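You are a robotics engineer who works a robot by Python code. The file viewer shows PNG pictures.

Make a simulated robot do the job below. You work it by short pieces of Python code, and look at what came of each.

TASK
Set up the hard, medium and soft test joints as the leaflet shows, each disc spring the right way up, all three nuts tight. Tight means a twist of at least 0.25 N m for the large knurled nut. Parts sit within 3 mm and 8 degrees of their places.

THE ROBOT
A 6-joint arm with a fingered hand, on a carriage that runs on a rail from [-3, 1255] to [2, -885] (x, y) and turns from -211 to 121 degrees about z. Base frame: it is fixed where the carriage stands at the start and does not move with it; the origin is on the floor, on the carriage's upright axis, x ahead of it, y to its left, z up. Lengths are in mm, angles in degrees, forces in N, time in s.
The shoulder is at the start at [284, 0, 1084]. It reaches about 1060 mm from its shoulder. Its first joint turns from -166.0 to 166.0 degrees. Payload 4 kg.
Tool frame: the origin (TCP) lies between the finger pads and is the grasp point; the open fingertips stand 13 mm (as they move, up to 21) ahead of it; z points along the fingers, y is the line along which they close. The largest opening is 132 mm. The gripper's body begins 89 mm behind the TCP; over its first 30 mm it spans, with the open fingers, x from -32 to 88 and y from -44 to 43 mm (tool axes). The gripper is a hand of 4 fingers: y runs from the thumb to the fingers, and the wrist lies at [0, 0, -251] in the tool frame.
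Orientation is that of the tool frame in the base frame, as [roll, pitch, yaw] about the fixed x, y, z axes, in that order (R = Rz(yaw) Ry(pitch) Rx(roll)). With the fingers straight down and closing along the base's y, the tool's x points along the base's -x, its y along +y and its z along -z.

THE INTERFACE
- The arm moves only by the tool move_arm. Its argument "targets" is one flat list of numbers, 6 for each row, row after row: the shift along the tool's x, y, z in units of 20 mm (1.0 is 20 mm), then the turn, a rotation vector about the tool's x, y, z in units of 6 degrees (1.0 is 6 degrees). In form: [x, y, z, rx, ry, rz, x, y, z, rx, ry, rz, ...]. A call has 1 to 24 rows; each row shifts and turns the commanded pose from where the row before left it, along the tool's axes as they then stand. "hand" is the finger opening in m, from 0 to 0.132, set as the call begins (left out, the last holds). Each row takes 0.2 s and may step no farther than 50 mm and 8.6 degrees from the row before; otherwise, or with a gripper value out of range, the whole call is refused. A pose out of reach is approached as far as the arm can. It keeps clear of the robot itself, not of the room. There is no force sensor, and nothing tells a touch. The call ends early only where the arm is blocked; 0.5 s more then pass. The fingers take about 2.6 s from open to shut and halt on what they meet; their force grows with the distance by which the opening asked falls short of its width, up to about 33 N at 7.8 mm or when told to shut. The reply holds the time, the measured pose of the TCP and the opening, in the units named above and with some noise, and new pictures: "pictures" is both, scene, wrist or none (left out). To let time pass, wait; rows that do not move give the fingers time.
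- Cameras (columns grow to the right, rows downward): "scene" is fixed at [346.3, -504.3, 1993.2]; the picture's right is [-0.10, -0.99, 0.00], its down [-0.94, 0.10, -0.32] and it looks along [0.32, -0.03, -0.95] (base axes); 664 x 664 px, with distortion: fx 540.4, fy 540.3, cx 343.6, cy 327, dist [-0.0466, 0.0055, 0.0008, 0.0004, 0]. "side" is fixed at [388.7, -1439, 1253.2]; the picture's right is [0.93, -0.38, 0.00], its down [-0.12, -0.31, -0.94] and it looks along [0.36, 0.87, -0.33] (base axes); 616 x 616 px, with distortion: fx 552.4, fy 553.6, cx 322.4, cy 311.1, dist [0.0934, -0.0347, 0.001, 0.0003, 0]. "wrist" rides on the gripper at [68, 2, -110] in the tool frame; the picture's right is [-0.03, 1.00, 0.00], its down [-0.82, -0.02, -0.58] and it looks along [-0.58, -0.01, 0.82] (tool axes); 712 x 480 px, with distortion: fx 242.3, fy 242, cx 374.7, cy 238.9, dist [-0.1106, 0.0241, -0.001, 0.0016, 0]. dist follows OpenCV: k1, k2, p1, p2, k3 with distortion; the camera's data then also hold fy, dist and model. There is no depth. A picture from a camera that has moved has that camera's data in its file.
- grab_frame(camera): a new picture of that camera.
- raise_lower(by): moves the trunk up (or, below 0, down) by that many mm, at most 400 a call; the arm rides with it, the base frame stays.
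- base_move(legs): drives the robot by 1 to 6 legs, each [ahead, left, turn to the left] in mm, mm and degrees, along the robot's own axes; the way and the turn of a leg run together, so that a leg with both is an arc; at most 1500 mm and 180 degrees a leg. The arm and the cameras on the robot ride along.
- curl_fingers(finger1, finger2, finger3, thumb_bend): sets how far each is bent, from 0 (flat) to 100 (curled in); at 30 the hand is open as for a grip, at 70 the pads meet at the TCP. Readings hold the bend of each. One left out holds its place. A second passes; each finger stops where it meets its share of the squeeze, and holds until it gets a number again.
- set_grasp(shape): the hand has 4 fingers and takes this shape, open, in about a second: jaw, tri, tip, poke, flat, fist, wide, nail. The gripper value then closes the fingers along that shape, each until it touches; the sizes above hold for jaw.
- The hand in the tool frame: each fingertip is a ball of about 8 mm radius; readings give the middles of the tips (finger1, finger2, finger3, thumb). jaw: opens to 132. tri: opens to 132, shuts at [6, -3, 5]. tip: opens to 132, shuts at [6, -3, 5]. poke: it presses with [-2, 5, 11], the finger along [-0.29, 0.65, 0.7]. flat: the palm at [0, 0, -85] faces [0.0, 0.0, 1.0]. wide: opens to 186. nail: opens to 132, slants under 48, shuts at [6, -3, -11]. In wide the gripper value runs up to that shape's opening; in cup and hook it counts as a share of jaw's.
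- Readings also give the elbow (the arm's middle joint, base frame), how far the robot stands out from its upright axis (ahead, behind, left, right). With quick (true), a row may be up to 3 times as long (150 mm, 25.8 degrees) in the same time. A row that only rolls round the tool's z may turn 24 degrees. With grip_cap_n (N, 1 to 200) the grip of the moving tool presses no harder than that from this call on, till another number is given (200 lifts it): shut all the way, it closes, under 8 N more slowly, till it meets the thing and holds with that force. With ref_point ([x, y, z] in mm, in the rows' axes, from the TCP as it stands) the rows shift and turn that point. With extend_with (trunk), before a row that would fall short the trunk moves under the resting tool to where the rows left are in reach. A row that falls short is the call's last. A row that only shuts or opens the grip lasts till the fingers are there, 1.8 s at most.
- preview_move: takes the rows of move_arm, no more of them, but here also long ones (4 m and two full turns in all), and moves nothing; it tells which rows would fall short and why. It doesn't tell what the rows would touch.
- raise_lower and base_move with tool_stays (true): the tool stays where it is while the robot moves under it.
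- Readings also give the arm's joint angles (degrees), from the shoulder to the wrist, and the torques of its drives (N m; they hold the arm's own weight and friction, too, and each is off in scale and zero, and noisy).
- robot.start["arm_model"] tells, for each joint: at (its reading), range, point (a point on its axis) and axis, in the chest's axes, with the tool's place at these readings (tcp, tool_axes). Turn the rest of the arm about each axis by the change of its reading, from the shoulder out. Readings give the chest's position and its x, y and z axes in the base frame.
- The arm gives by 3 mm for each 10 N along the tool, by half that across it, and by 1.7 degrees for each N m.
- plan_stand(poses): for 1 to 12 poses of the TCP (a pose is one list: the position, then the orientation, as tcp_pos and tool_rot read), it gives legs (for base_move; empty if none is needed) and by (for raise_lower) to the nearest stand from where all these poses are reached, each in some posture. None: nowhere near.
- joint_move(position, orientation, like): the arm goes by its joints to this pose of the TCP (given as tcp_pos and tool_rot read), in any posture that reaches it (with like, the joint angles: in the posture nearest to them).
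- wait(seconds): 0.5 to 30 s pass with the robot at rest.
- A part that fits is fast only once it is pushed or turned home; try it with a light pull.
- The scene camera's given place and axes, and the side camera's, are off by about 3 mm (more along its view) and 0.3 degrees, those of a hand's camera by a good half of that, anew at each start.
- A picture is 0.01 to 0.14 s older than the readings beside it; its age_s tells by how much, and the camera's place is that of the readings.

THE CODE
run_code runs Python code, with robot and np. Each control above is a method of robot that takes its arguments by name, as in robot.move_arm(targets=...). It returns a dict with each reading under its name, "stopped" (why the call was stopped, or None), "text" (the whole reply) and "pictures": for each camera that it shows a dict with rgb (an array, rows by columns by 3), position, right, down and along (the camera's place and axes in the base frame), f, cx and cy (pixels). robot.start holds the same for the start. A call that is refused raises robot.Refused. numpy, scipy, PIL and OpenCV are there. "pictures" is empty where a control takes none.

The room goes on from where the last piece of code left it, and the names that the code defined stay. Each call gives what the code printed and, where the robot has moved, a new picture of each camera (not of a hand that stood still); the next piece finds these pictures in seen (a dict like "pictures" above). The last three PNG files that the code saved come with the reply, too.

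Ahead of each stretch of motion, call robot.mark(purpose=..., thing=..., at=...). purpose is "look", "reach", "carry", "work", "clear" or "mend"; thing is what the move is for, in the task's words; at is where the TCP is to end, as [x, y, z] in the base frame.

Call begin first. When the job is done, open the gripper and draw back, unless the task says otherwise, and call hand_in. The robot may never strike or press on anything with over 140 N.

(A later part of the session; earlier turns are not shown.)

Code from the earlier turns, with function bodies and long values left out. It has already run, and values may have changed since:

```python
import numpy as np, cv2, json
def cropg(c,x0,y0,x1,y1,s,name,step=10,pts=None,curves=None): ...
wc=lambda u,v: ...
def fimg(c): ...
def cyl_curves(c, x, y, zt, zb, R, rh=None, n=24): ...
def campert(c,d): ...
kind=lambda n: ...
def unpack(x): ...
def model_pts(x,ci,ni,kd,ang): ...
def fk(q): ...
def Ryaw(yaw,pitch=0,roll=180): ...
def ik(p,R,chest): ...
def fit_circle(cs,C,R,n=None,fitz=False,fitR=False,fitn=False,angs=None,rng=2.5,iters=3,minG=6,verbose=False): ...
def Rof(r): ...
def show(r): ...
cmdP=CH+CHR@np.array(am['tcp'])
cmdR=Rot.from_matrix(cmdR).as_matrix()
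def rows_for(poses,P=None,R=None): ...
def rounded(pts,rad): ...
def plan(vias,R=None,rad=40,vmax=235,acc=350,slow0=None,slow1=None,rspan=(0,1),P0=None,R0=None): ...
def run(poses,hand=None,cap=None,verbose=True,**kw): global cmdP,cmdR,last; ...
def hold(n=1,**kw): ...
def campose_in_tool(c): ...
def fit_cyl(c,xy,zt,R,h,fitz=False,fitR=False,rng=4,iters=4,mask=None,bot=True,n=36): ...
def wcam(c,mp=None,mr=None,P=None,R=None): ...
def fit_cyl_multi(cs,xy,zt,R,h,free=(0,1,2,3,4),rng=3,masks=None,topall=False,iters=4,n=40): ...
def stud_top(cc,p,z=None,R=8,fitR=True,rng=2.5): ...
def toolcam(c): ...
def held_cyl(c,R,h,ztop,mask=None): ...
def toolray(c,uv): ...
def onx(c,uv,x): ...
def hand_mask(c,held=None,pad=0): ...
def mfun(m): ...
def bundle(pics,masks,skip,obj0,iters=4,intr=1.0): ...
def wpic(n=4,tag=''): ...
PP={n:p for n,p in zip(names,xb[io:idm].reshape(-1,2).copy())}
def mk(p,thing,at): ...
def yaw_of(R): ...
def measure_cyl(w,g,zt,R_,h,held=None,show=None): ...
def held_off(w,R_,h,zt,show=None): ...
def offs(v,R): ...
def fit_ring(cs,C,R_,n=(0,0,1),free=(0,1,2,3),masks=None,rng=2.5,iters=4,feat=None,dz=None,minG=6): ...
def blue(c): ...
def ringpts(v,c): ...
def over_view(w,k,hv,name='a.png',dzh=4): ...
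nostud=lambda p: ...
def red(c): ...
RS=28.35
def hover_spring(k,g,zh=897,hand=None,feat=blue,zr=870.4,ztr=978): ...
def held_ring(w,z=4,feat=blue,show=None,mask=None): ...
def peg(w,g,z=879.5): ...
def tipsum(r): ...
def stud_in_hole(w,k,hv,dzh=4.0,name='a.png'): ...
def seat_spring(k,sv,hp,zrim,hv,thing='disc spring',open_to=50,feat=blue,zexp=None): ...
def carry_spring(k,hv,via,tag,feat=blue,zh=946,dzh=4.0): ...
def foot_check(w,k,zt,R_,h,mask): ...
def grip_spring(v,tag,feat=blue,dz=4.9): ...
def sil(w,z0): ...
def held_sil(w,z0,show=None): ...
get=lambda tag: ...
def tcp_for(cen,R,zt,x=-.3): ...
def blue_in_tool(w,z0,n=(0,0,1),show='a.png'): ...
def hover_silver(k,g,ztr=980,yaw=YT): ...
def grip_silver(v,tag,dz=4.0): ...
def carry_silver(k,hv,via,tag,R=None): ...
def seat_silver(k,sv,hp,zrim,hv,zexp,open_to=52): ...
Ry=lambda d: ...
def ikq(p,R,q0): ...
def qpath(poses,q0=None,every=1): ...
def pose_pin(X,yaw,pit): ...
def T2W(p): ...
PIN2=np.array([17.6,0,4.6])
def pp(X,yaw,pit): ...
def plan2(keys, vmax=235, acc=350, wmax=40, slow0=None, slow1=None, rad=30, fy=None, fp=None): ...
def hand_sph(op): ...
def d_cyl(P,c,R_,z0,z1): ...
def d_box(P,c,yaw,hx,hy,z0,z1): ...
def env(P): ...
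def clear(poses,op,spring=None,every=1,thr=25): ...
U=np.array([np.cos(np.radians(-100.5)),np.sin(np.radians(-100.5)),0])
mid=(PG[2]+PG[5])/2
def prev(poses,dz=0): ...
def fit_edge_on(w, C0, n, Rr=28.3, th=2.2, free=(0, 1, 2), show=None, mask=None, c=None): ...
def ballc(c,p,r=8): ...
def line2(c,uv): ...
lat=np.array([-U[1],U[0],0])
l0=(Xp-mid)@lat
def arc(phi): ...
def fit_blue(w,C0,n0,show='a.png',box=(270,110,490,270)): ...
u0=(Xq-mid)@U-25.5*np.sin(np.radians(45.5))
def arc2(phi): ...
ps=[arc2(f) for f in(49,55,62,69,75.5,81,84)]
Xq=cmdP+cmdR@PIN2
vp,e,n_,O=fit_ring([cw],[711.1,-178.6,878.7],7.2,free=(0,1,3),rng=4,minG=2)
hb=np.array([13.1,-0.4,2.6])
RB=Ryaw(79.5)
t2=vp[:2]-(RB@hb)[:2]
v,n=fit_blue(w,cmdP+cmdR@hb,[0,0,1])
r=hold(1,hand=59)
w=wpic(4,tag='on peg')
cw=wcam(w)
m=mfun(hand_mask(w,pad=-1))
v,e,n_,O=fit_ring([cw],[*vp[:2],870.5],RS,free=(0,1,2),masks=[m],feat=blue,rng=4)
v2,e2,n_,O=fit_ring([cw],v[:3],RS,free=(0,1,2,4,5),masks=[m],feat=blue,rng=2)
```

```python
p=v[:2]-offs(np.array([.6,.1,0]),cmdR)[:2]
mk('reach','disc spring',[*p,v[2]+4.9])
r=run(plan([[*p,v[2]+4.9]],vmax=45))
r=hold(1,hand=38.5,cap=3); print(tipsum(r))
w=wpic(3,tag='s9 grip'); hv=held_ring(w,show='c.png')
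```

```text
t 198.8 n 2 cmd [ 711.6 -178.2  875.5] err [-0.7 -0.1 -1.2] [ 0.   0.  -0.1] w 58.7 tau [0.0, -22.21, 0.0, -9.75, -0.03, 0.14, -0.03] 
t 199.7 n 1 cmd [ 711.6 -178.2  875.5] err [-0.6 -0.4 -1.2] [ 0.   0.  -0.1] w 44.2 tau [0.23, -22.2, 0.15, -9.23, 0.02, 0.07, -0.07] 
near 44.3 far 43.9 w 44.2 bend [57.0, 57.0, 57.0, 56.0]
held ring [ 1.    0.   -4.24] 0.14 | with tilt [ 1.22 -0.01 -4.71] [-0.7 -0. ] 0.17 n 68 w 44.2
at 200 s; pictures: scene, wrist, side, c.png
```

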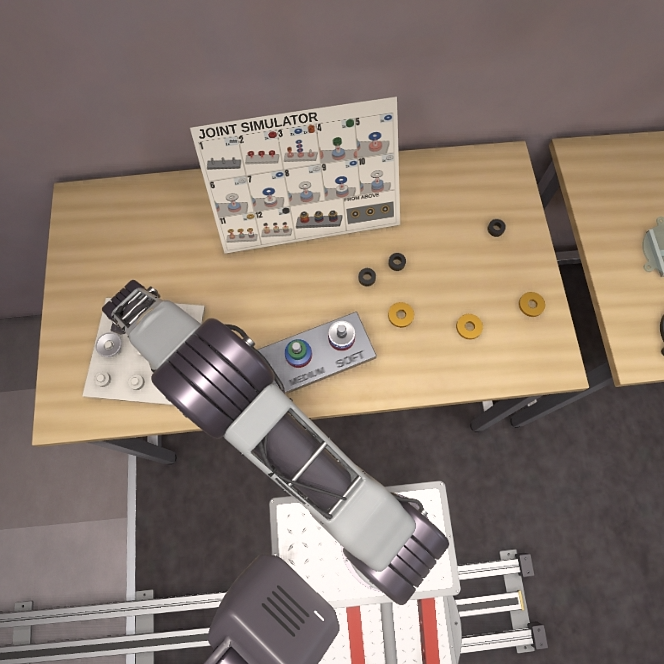

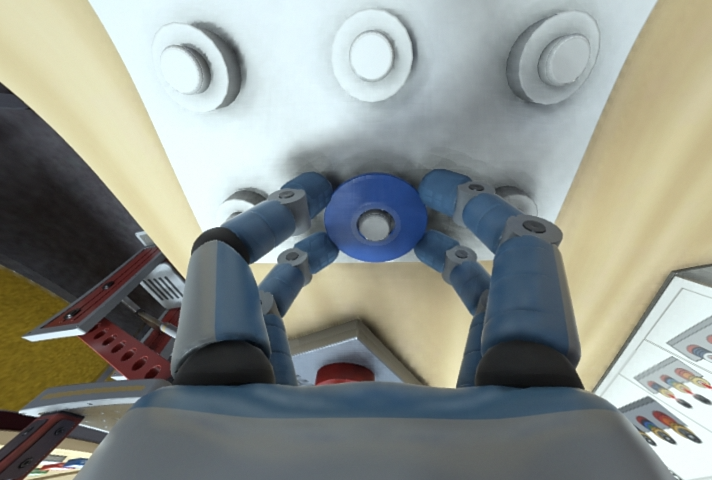

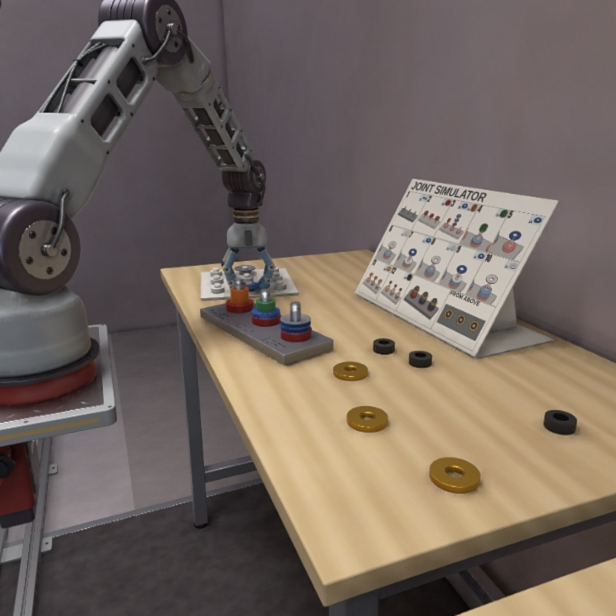

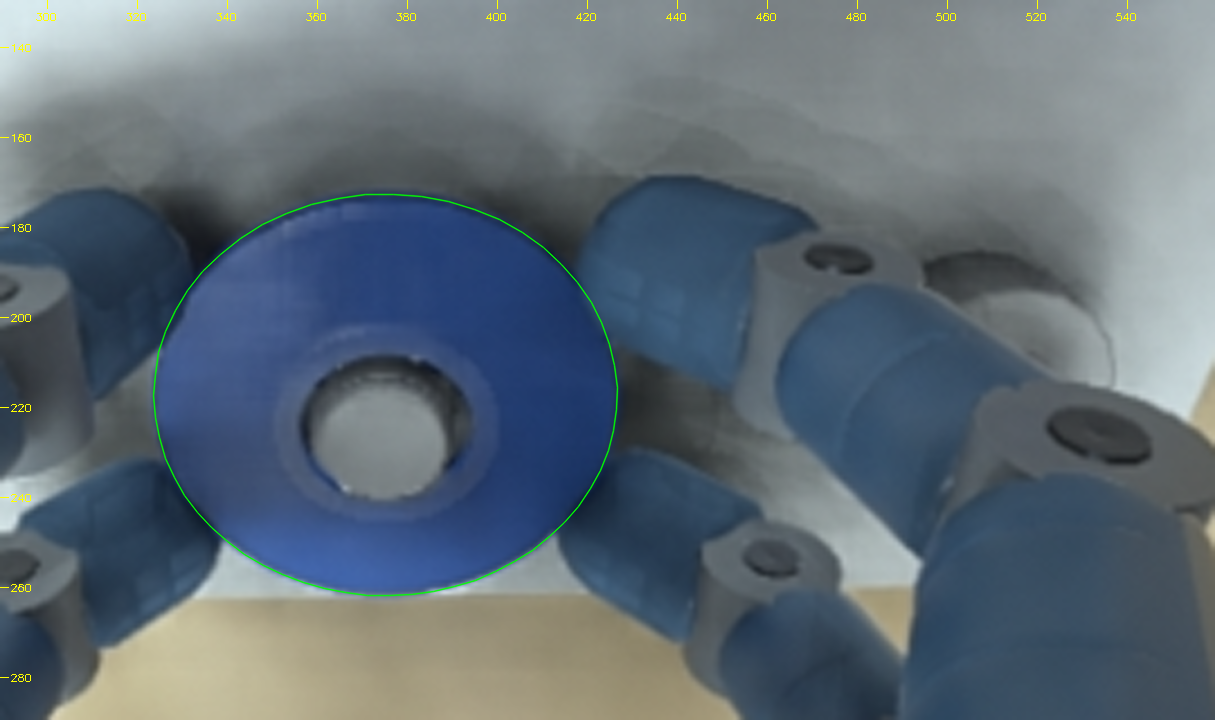

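```python
hv,sv,hp=carry_spring('S',hv,[[722,-320,962]],'s9')
```

```text
t 203.3 n 16 cmd [ 703.4 -537.   946. ] err [-1.4 -1.3 -1.1] [ 0.   0.  -0.1] w 44.5 tau [-0.2, -14.41, -0.16, -8.59, -0.09, 0.07, -0.01] 
near 41.6 far 42.1 w 44.5 bend [57.0, 57.0, 57.0, 56.0]
held ring [ 0.54 -0.29 -3.79] 0.19 | with tilt [ 0.97 -0.24 -4.67] [-1.  -0.6] 0.09 n 58 w 44.5
stud through hole [ 703.73 -538.28] 0.23 51 hole at [ 703.   -537.85  945.33]
at 203 s; pictures: scene, wrist, side, a.png
```

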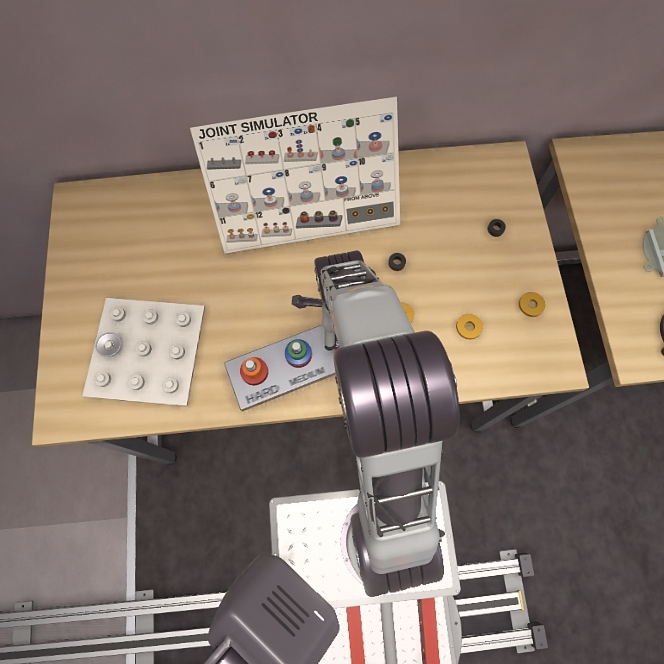

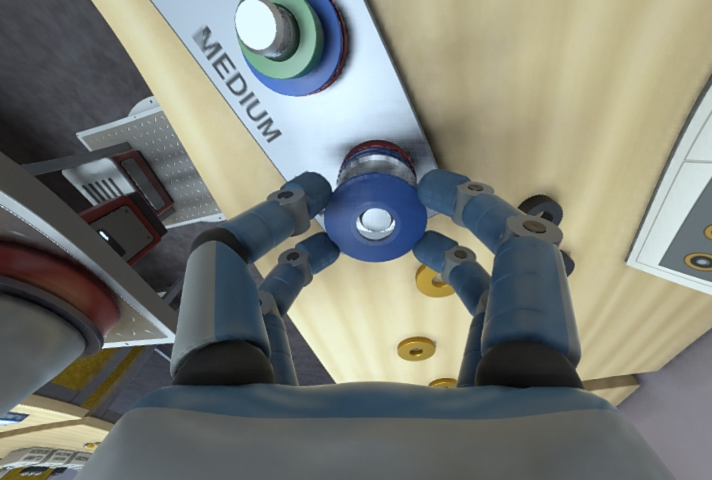

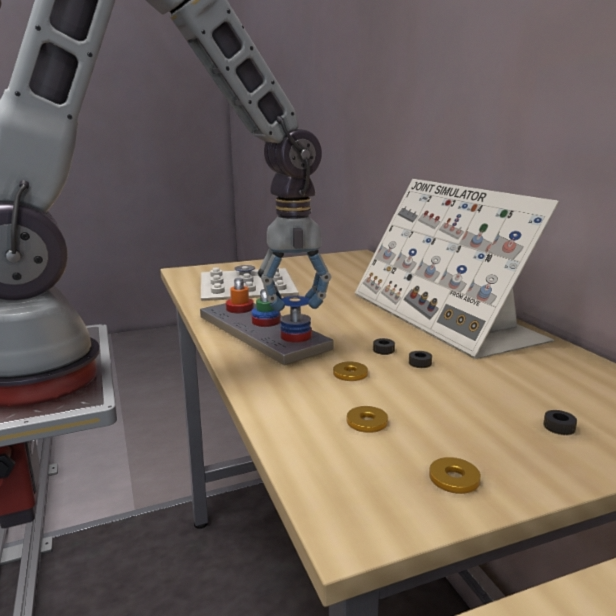

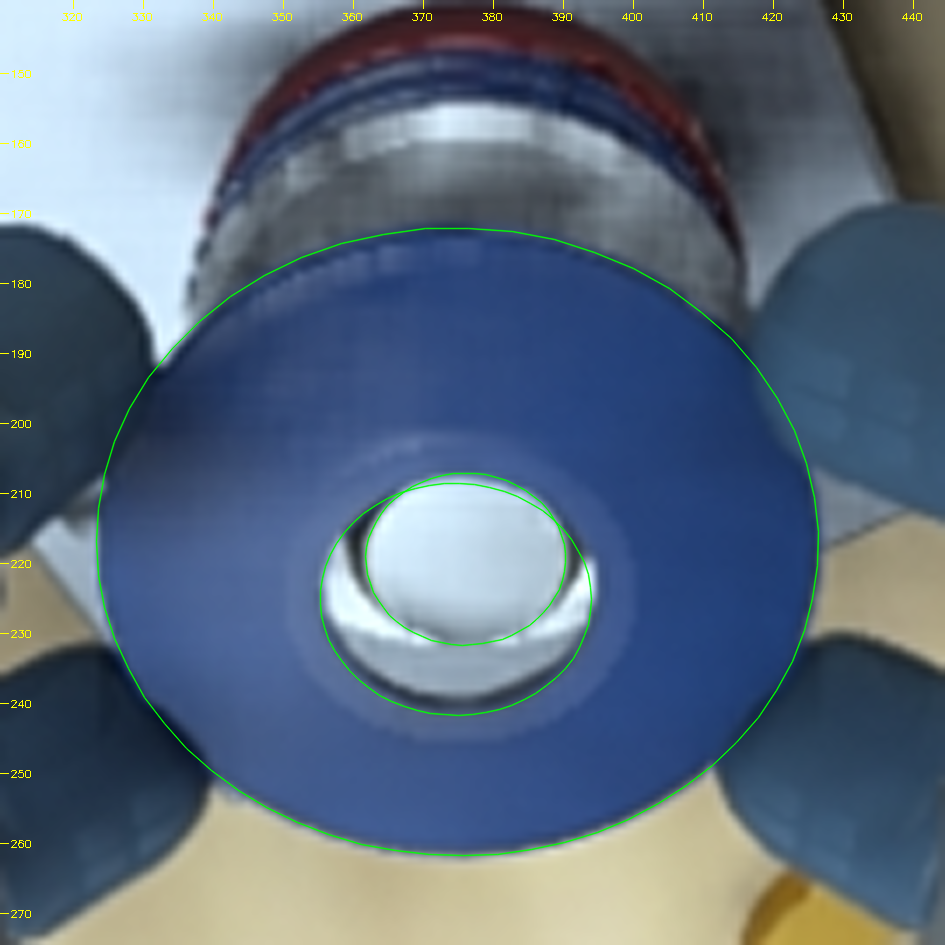

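```python
w=seat_spring('S',sv,hp,913.0,hv,zexp=909.4,open_to=52)
```

```text
t 204.7 n 5 cmd [ 704.2 -537.4  917.7] err [-0.6 -1.2  0. ] [ 0.   0.  -0.1] w 44.5 tau [-0.32, -14.92, 0.0, -8.06, 0.07, -0.08, -0.09] 
near 41.6 far 42.1 w 44.5 bend [57.0, 58.0, 57.0, 56.0]
held ring [ 0.71 -0.6  -3.77] 0.22 | with tilt [ 1.05 -0.6  -4.32] [-1.2 -0.2] 0.07 n 42 w 44.5
t 206.0 n 1 cmd [ 704.2 -537.4  917.7] err [-0.5 -1.   0.1] [ 0.   0.  -0.1] w 51.4 tau [0.52, -15.03, 0.13, -7.75, -0.04, 0.09, -0.09] 
seated rim [ 703.46 -538.48  909.37] 0.2
at 206 s; pictures: scene, wrist, side, b.png
```

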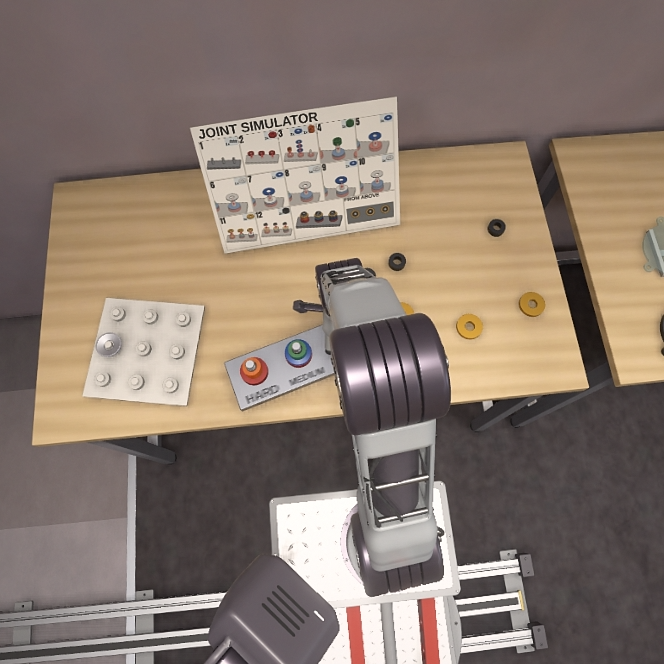

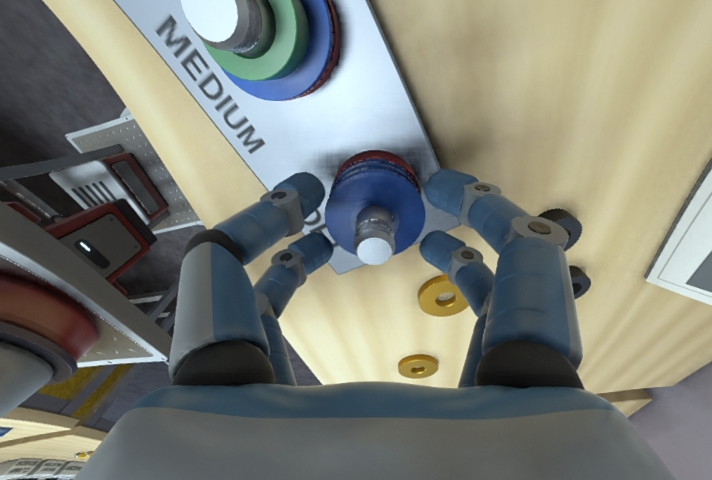

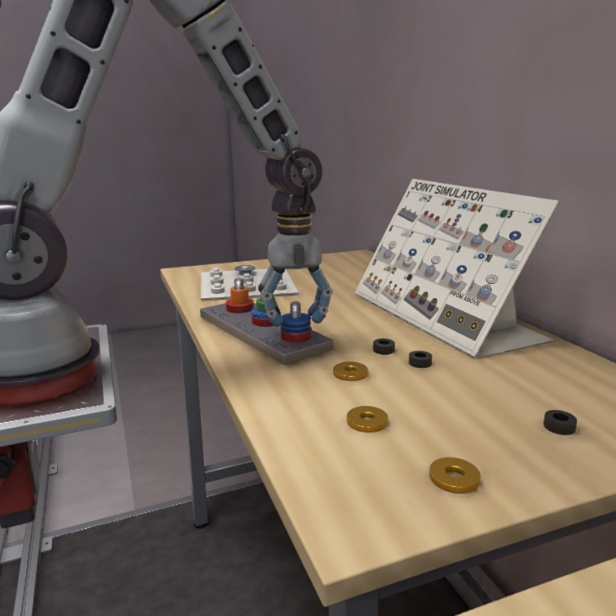

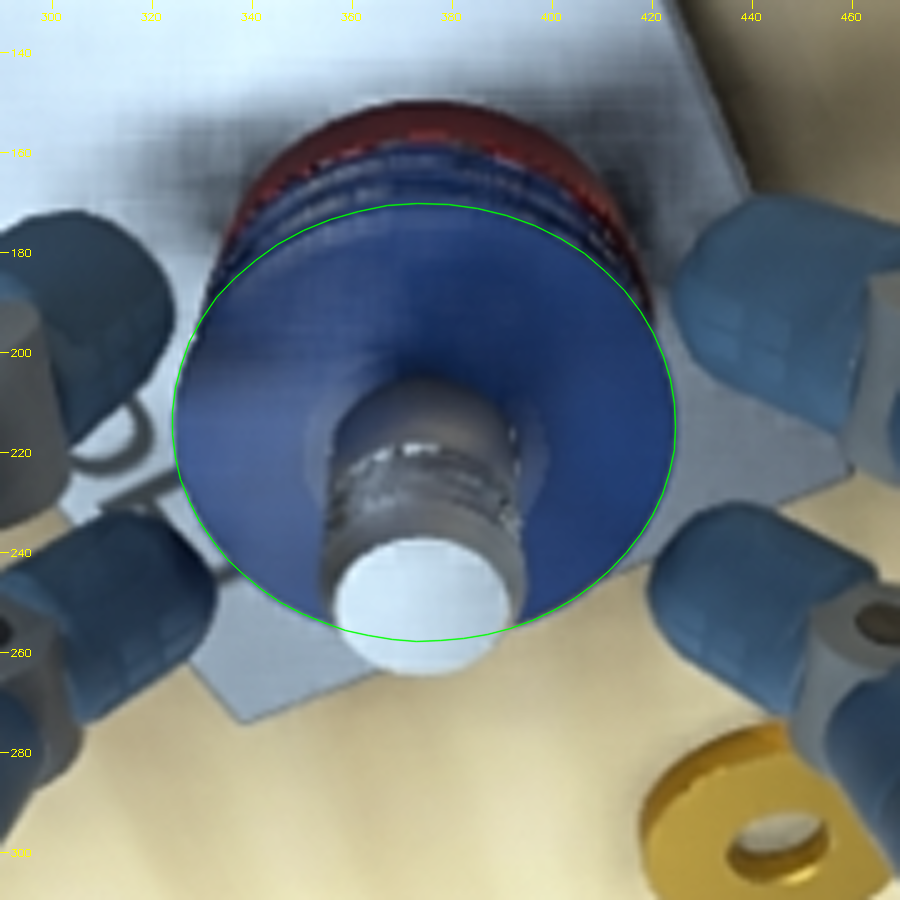

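```python
v,w=hover_silver('s10',np.array([738.6,-30.5]),ztr=976,yaw=79.5)
```

```text
t 209.7 n 16 cmd [738.6 -30.5 901. ] err [-0.3  0.  -0.2] [ 0.   0.  -0.1] w 51.7 tau [0.79, -27.28, 0.11, -11.02, 0.05, 0.0, -0.12] 
s10 [739.04 -31.03 875.81] 0.1 shift [ 0.4 -0.5]
at 210 s; pictures: scene, wrist, side, a.png
```

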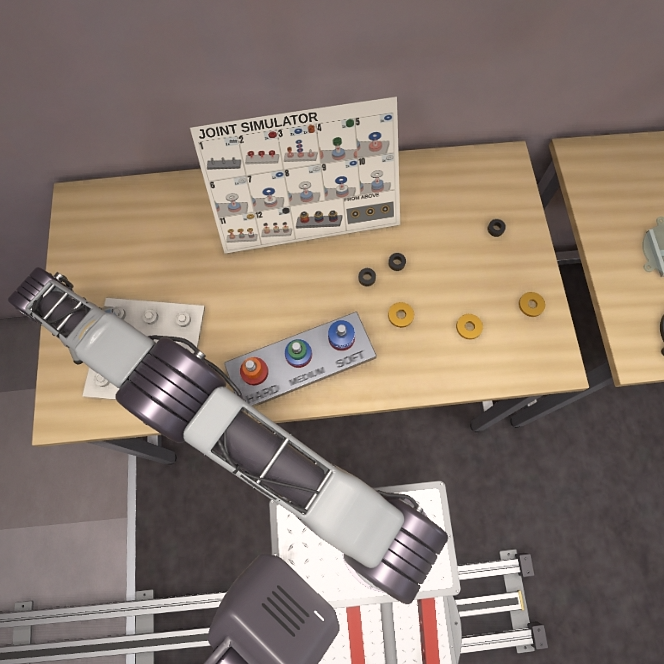

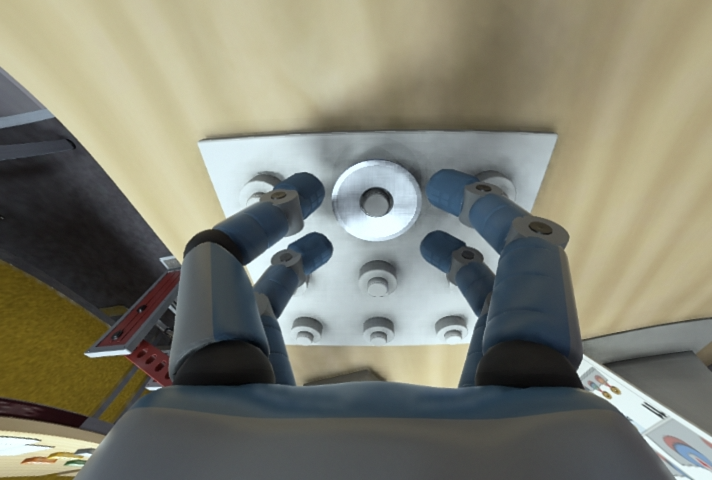

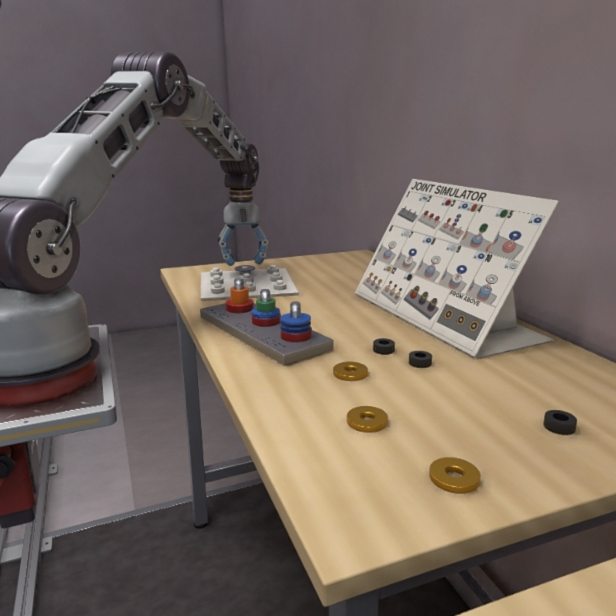

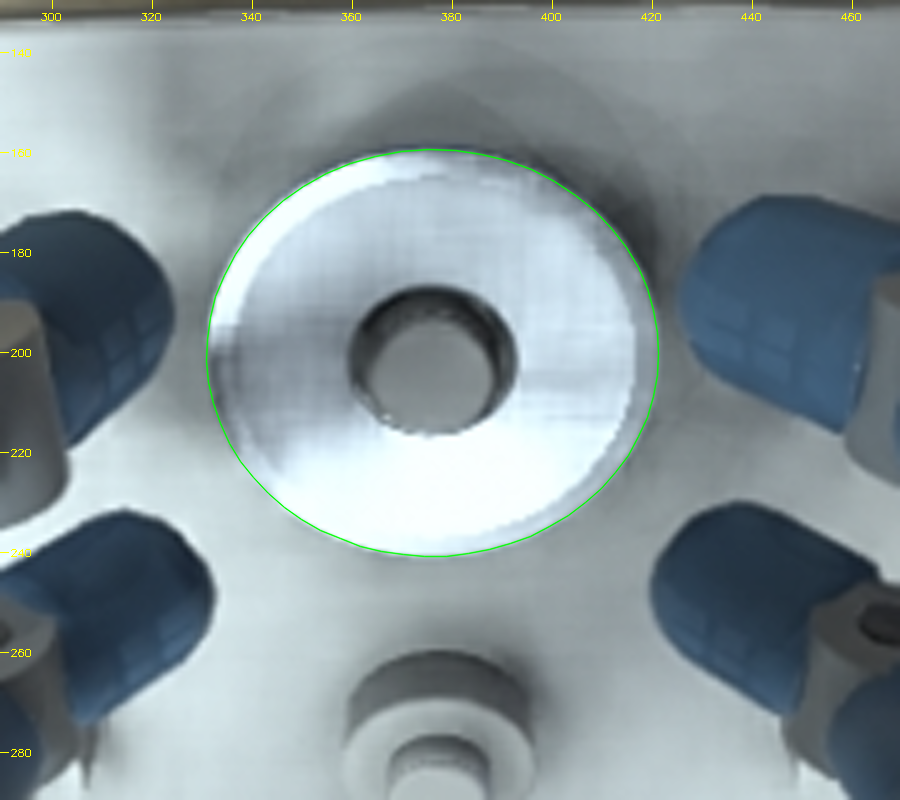

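```python
hv=grip_silver(v,'s10')
hv,sv,hp=carry_silver('S',hv,[[728,-300,962]],'s10')
```

```text
t 210.8 n 3 cmd [739.  -30.5 879.8] err [ 0.9 -0.8 -0.2] [ 0.   0.  -0.1] w 51.7 tau [0.29, -27.77, 0.06, -10.83, -0.01, -0.03, -0.09] 
t 211.6 n 1 cmd [739.  -30.5 879.8] err [ 0.9 -0.8 -0.1] [ 0.   0.  -0.1] w 43.4 tau [0.09, -27.33, 0.01, -11.26, 0.05, 0.04, -0.1] 
near 42.3 far 41.9 w 43.4 bend [57.0, 57.0, 57.0, 57.0]
held silver [ 0.3  -0.09 -4.33] 0.1 | tilt [ 0.32 -0.06 -4.36] [-0.   0.2] 0.09 63 hole [ 0.61 -0.03 -7.36 10.64] w 43.4
t 216.2 n 21 cmd [ 703.3 -537.9  950.5] err [-0.9 -1.6  1.6] [ 0.   0.  -0.1] w 43.0 tau [0.31, -13.67, 0.24, -9.12, -0.04, 0.02, -0.04] 
near 42.3 far 42.5 w 43.0 bend [57.0, 58.0, 57.0, 57.0]
held silver [-0.46 -0.06 -3.65] 0.16 | tilt [ 0.08 -0.15 -4.79] [-1.4  0.1] 0.09 65 hole [ 0.53 -0.16 -7.79 10.62] w 43.0
stud through hole [ 703.67 -537.58] 0.08 58 hole at [ 703.14 -538.02  942.71]
at 216 s; pictures: scene, wrist, side, c.png, a.png
```

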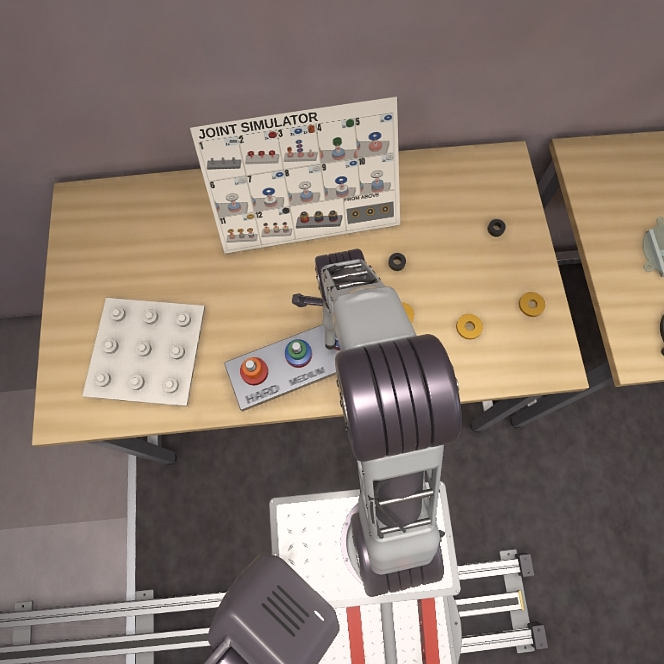

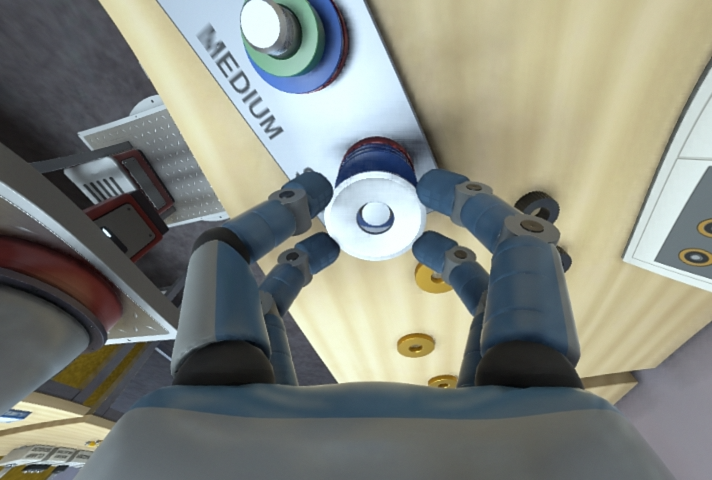

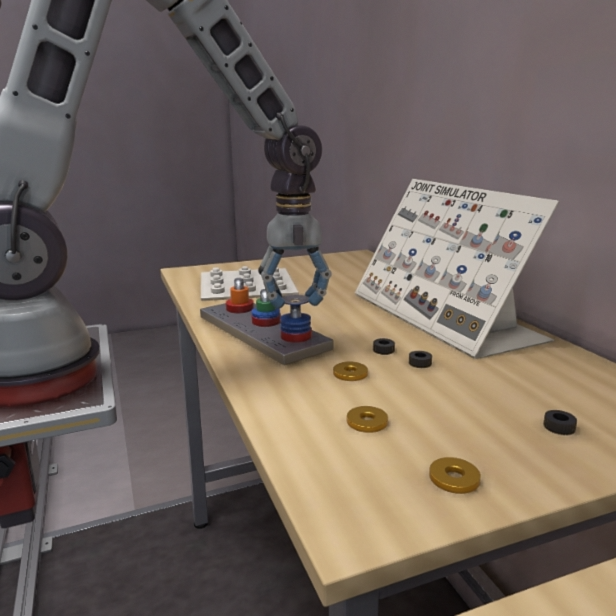

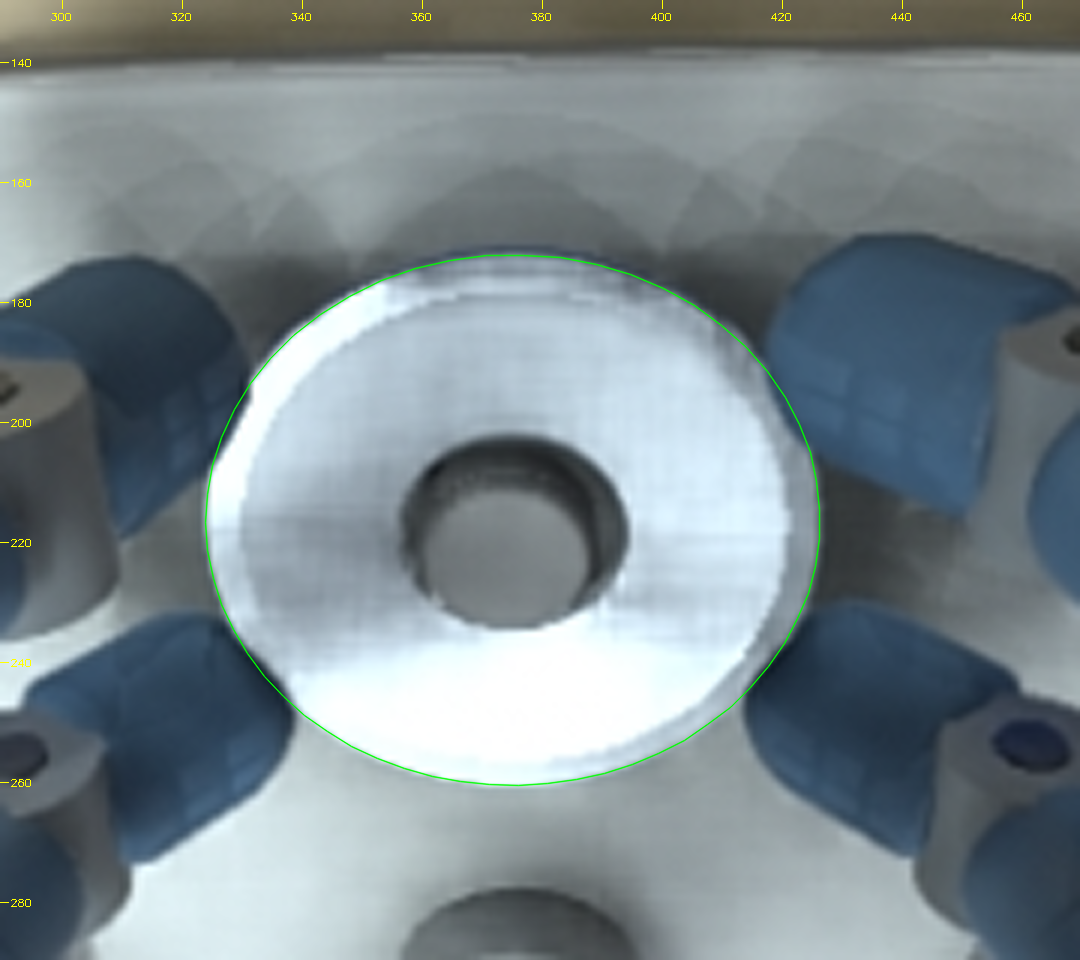

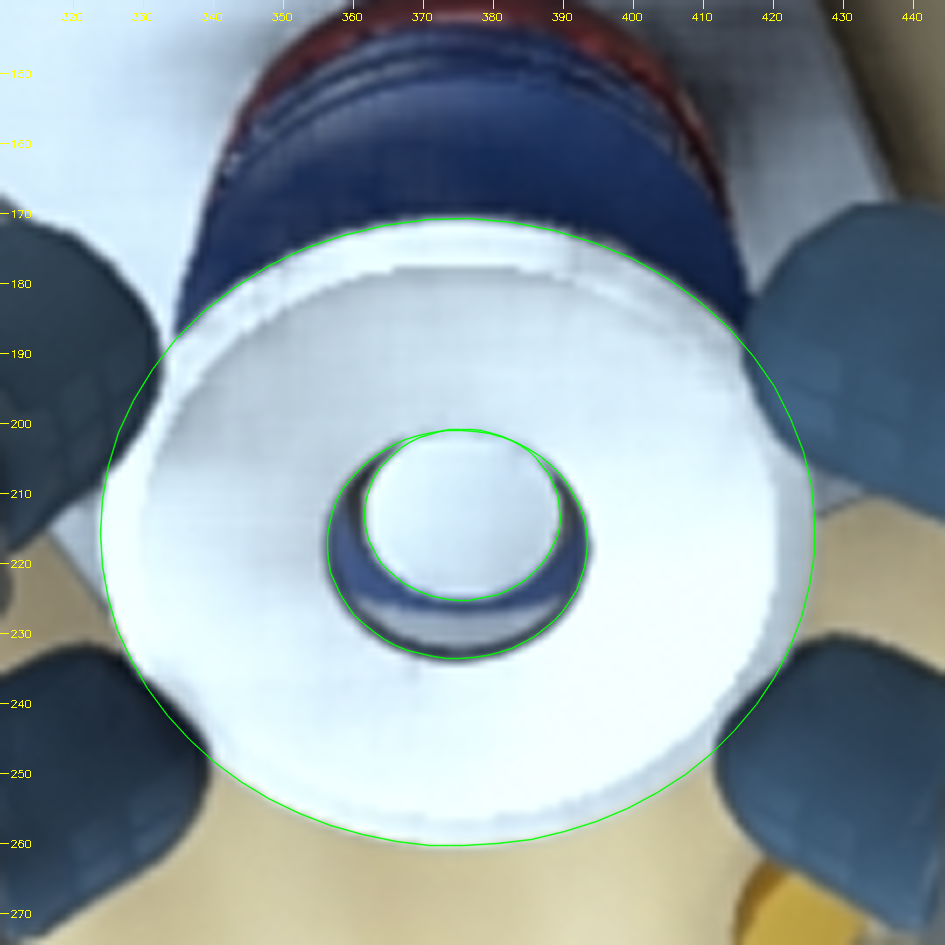

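```python
w=seat_silver('S',sv,hp,919.8,hv,918.0,open_to=54)
```

```text
t 217.6 n 5 cmd [ 703.8 -537.5  924.6] err [ 0.2 -1.4  0.1] [ 0.   0.  -0.1] w 42.9 tau [0.11, -14.04, -0.11, -7.97, 0.01, 0.03, -0.08] 
near 42.3 far 42.1 w 42.9 bend [58.0, 57.0, 57.0, 57.0]
t 218.9 n 1 cmd [ 703.8 -537.5  924.6] err [ 0.3 -1.3  0. ] [ 0.   0.  -0.1] w 53.7 tau [0.33, -15.04, -0.07, -8.02, 0.05, 0.08, -0.09] 
seated rim [ 703.28 -537.49  918.51] 0.08
at 219 s; pictures: scene, wrist, side, b.png
```

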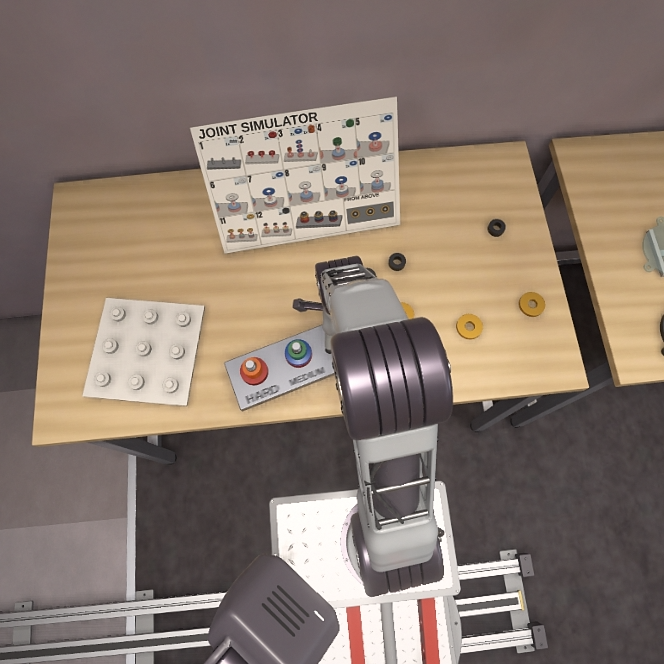

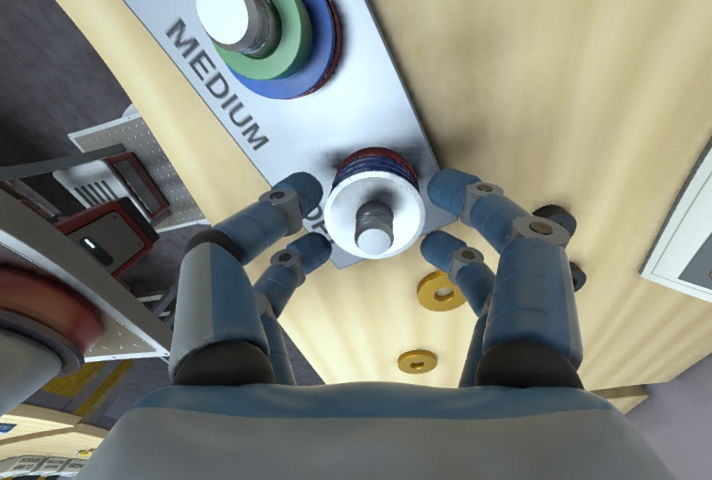

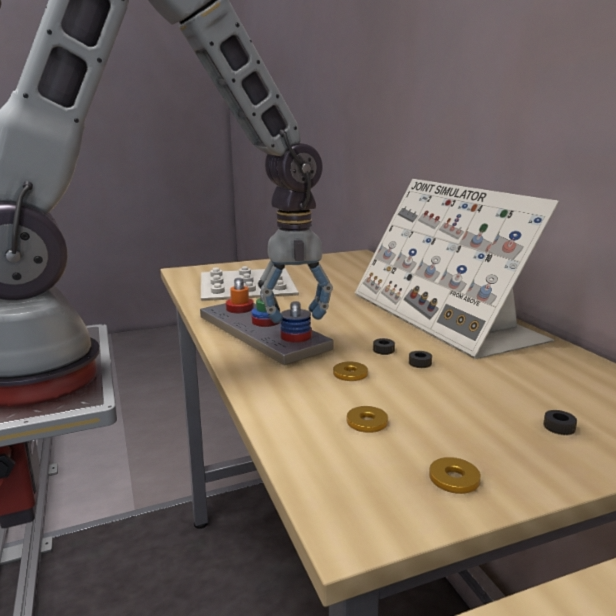

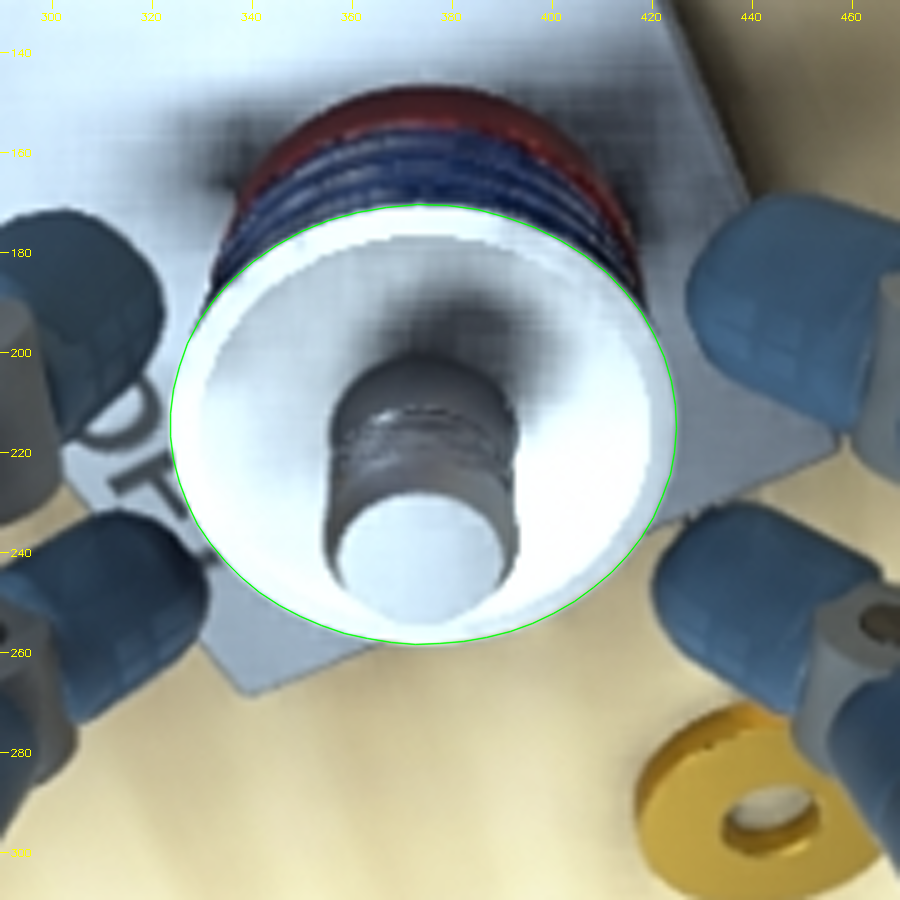

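```python
def hover_gold(k,ztr=976,R=None):
    g=PP[k]; mk('reach','gold washer',[*g,865])
    run(plan([[*cmdP[:2],ztr],[*g,ztr-10],[*g,888]],R,rad=[32,65],rspan=(.2,.85)))
    w=wpic(tag=k+' hover'); v=measure_cyl(w,g,859.3,29,8,show='a.png'); return v,w
v,w=hover_gold('gold1')
cw=wcam(w); m=mfun(hand_mask(w))
vv,e,cv=fit_cyl(cw,v[:2],859.3,29,8,fitR=True,mask=m,rng=2.5); print(vv.round(2),e)
cropg(w,290,130,470,290,6,'b.png',step=20)
```

```text
t 221.1 n 9 cmd [ 750.6 -675.8  888. ] err [-0.8 -0.8  0.7] [ 0.   0.  -0.1] w 54.1 tau [0.36, -17.31, 0.04, -8.16, -0.04, 0.05, -0.11] 
measured [ 750.22 -676.68  858.5    29.  ] res 0.11 shift [-0.4 -0.9]
[ 750.31 -676.29  859.3    28.83] 0.11200671500848781
at 221 s; pictures: scene, wrist, side, a.png, b.png
```

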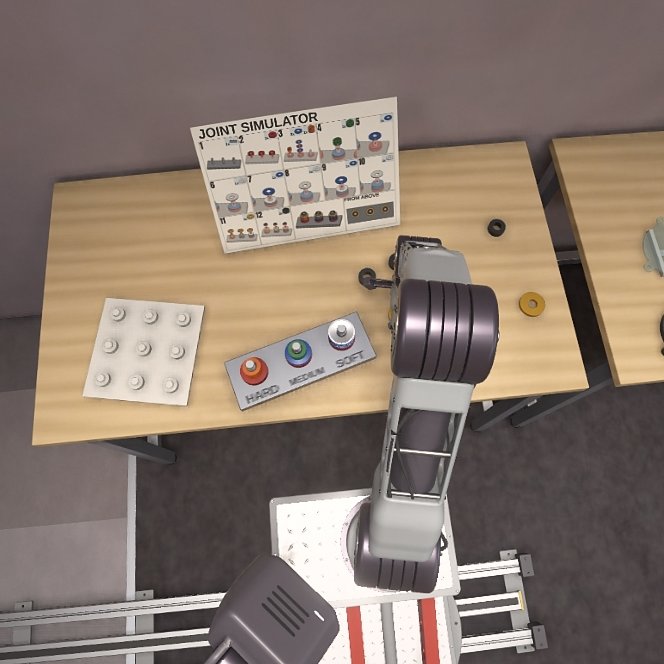

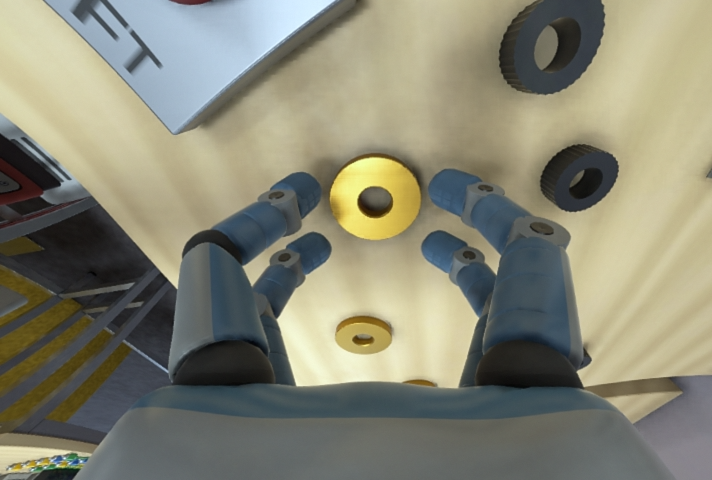

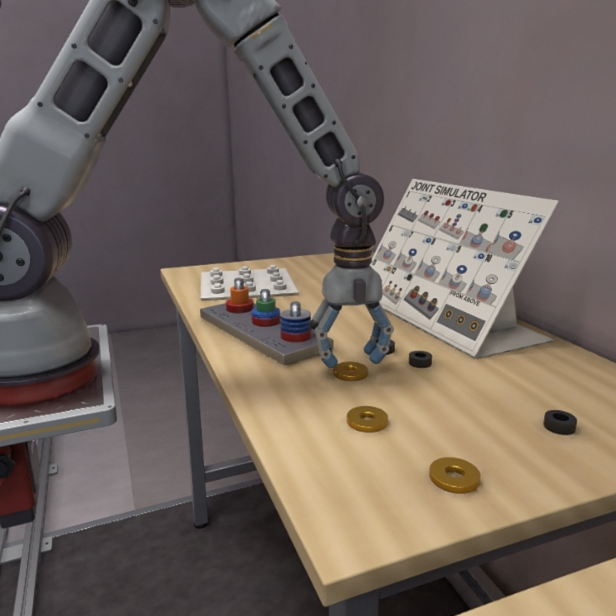

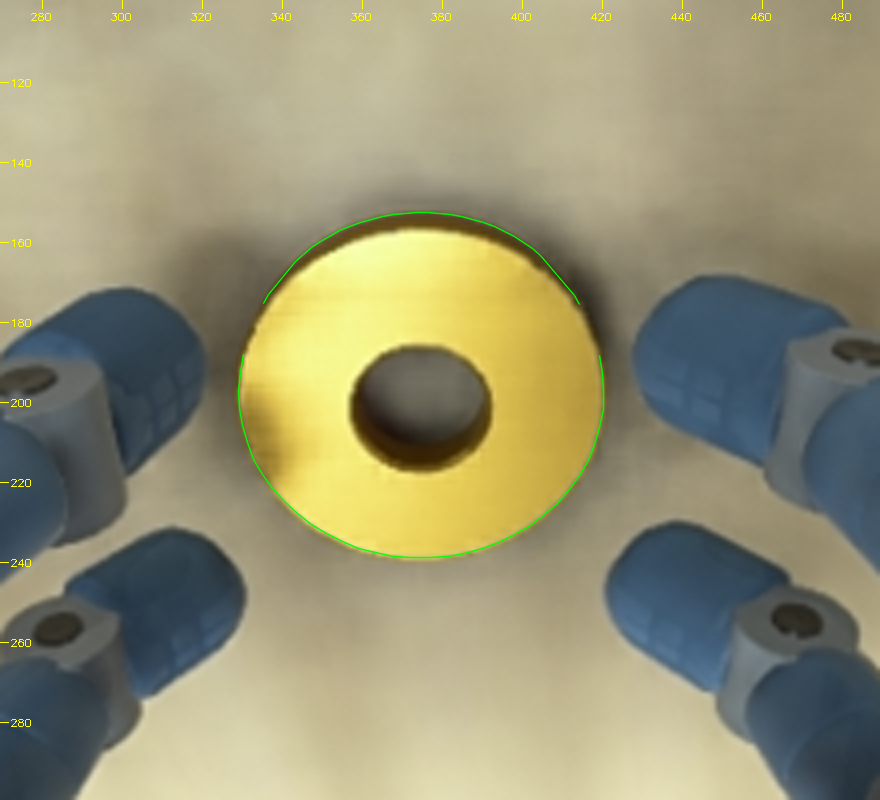

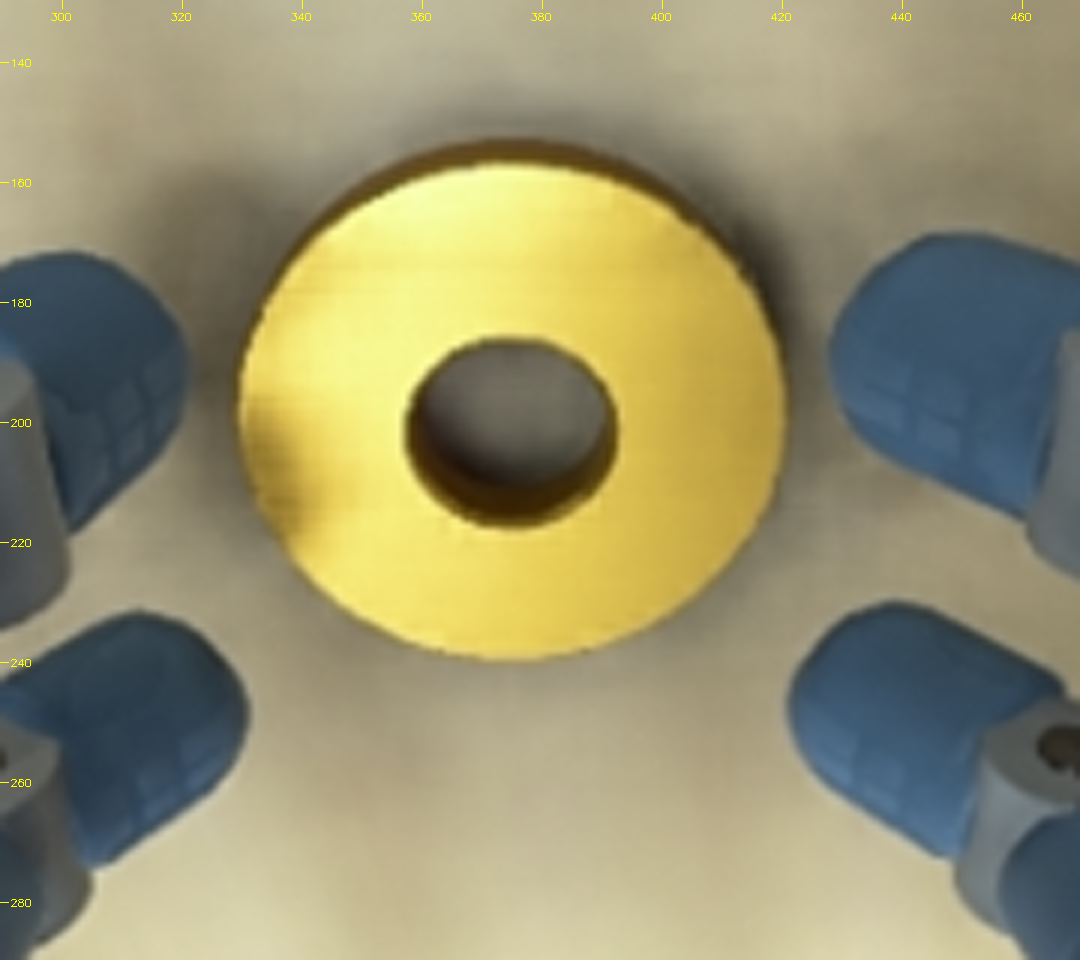

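```python
RG=28.85
def held_gold(w,z0=5.3,show='c.png'):
    t=toolcam(w); m=mfun(hand_mask(w,pad=-1.5))
    v,e,cv=fit_cyl(t,[.4,0],-z0,RG,8,fitz=True,mask=m,rng=3.5)
    vh,eh,nh,O=fit_ring([t],v[:3],11.2,free=(0,1,3),rng=2)
    v2,e2,n_,O=fit_ring([t],v[:3],RG-.3,free=(0,1,2,4,5),masks=[m],rng=1.5)
    print('held gold',v[:3].round(2),round(e,2),'hole',vh[:4].round(2),'tilt',np.degrees(v2[4:]).round(1),tipsum(w['r']))
    if show: cropg(w,290,130,470,290,5,show,curves=cv+[ringpts(vh,t)],step=20)
    return v[:3],np.degrees(v2[4:])
def grip_gold(v,tag):
    p=v[:2]-offs(np.array([.5,.1,0]),cmdR)[:2]
    r=run(plan([[*p,878],[*p,864.4]],rad=6,vmax=55))
    r=hold(1,hand=39,cap=5)
    w=wpic(3,tag=tag+' grip'); hv,tl=held_gold(w)
    assert 38<r['gripper_width']<46.5 and abs(hv[2]+5.3)<2.5 and np.abs(tl).max()<4
    return hv
hv=grip_gold((v+vv)/2,'gold1')
```

```text
t 222.1 n 3 cmd [ 750.3 -676.   864.4] err [-0.2 -1.2  0.6] [ 0.   0.  -0.1] w 54.1 tau [0.22, -18.47, -0.21, -7.13, 0.12, -0.02, -0.16] 
t 223.1 n 1 cmd [ 750.3 -676.   864.4] err [-0.2 -1.2  0.4] [-0.02 -0.1  -0.1 ] w 44.0 tau [0.07, -17.74, 0.25, -7.32, -0.09, 0.24, -0.05] 
held gold [ 0.47  0.09 -4.63] 0.1 hole [ 0.72  0.18 -4.63 11.33] tilt [-0.2  0.2] near 43.2 far 43.9 w 44.0 bend [57.0, 57.0, 57.0, 57.0]
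at 223 s; pictures: scene, wrist, side, c.png
```

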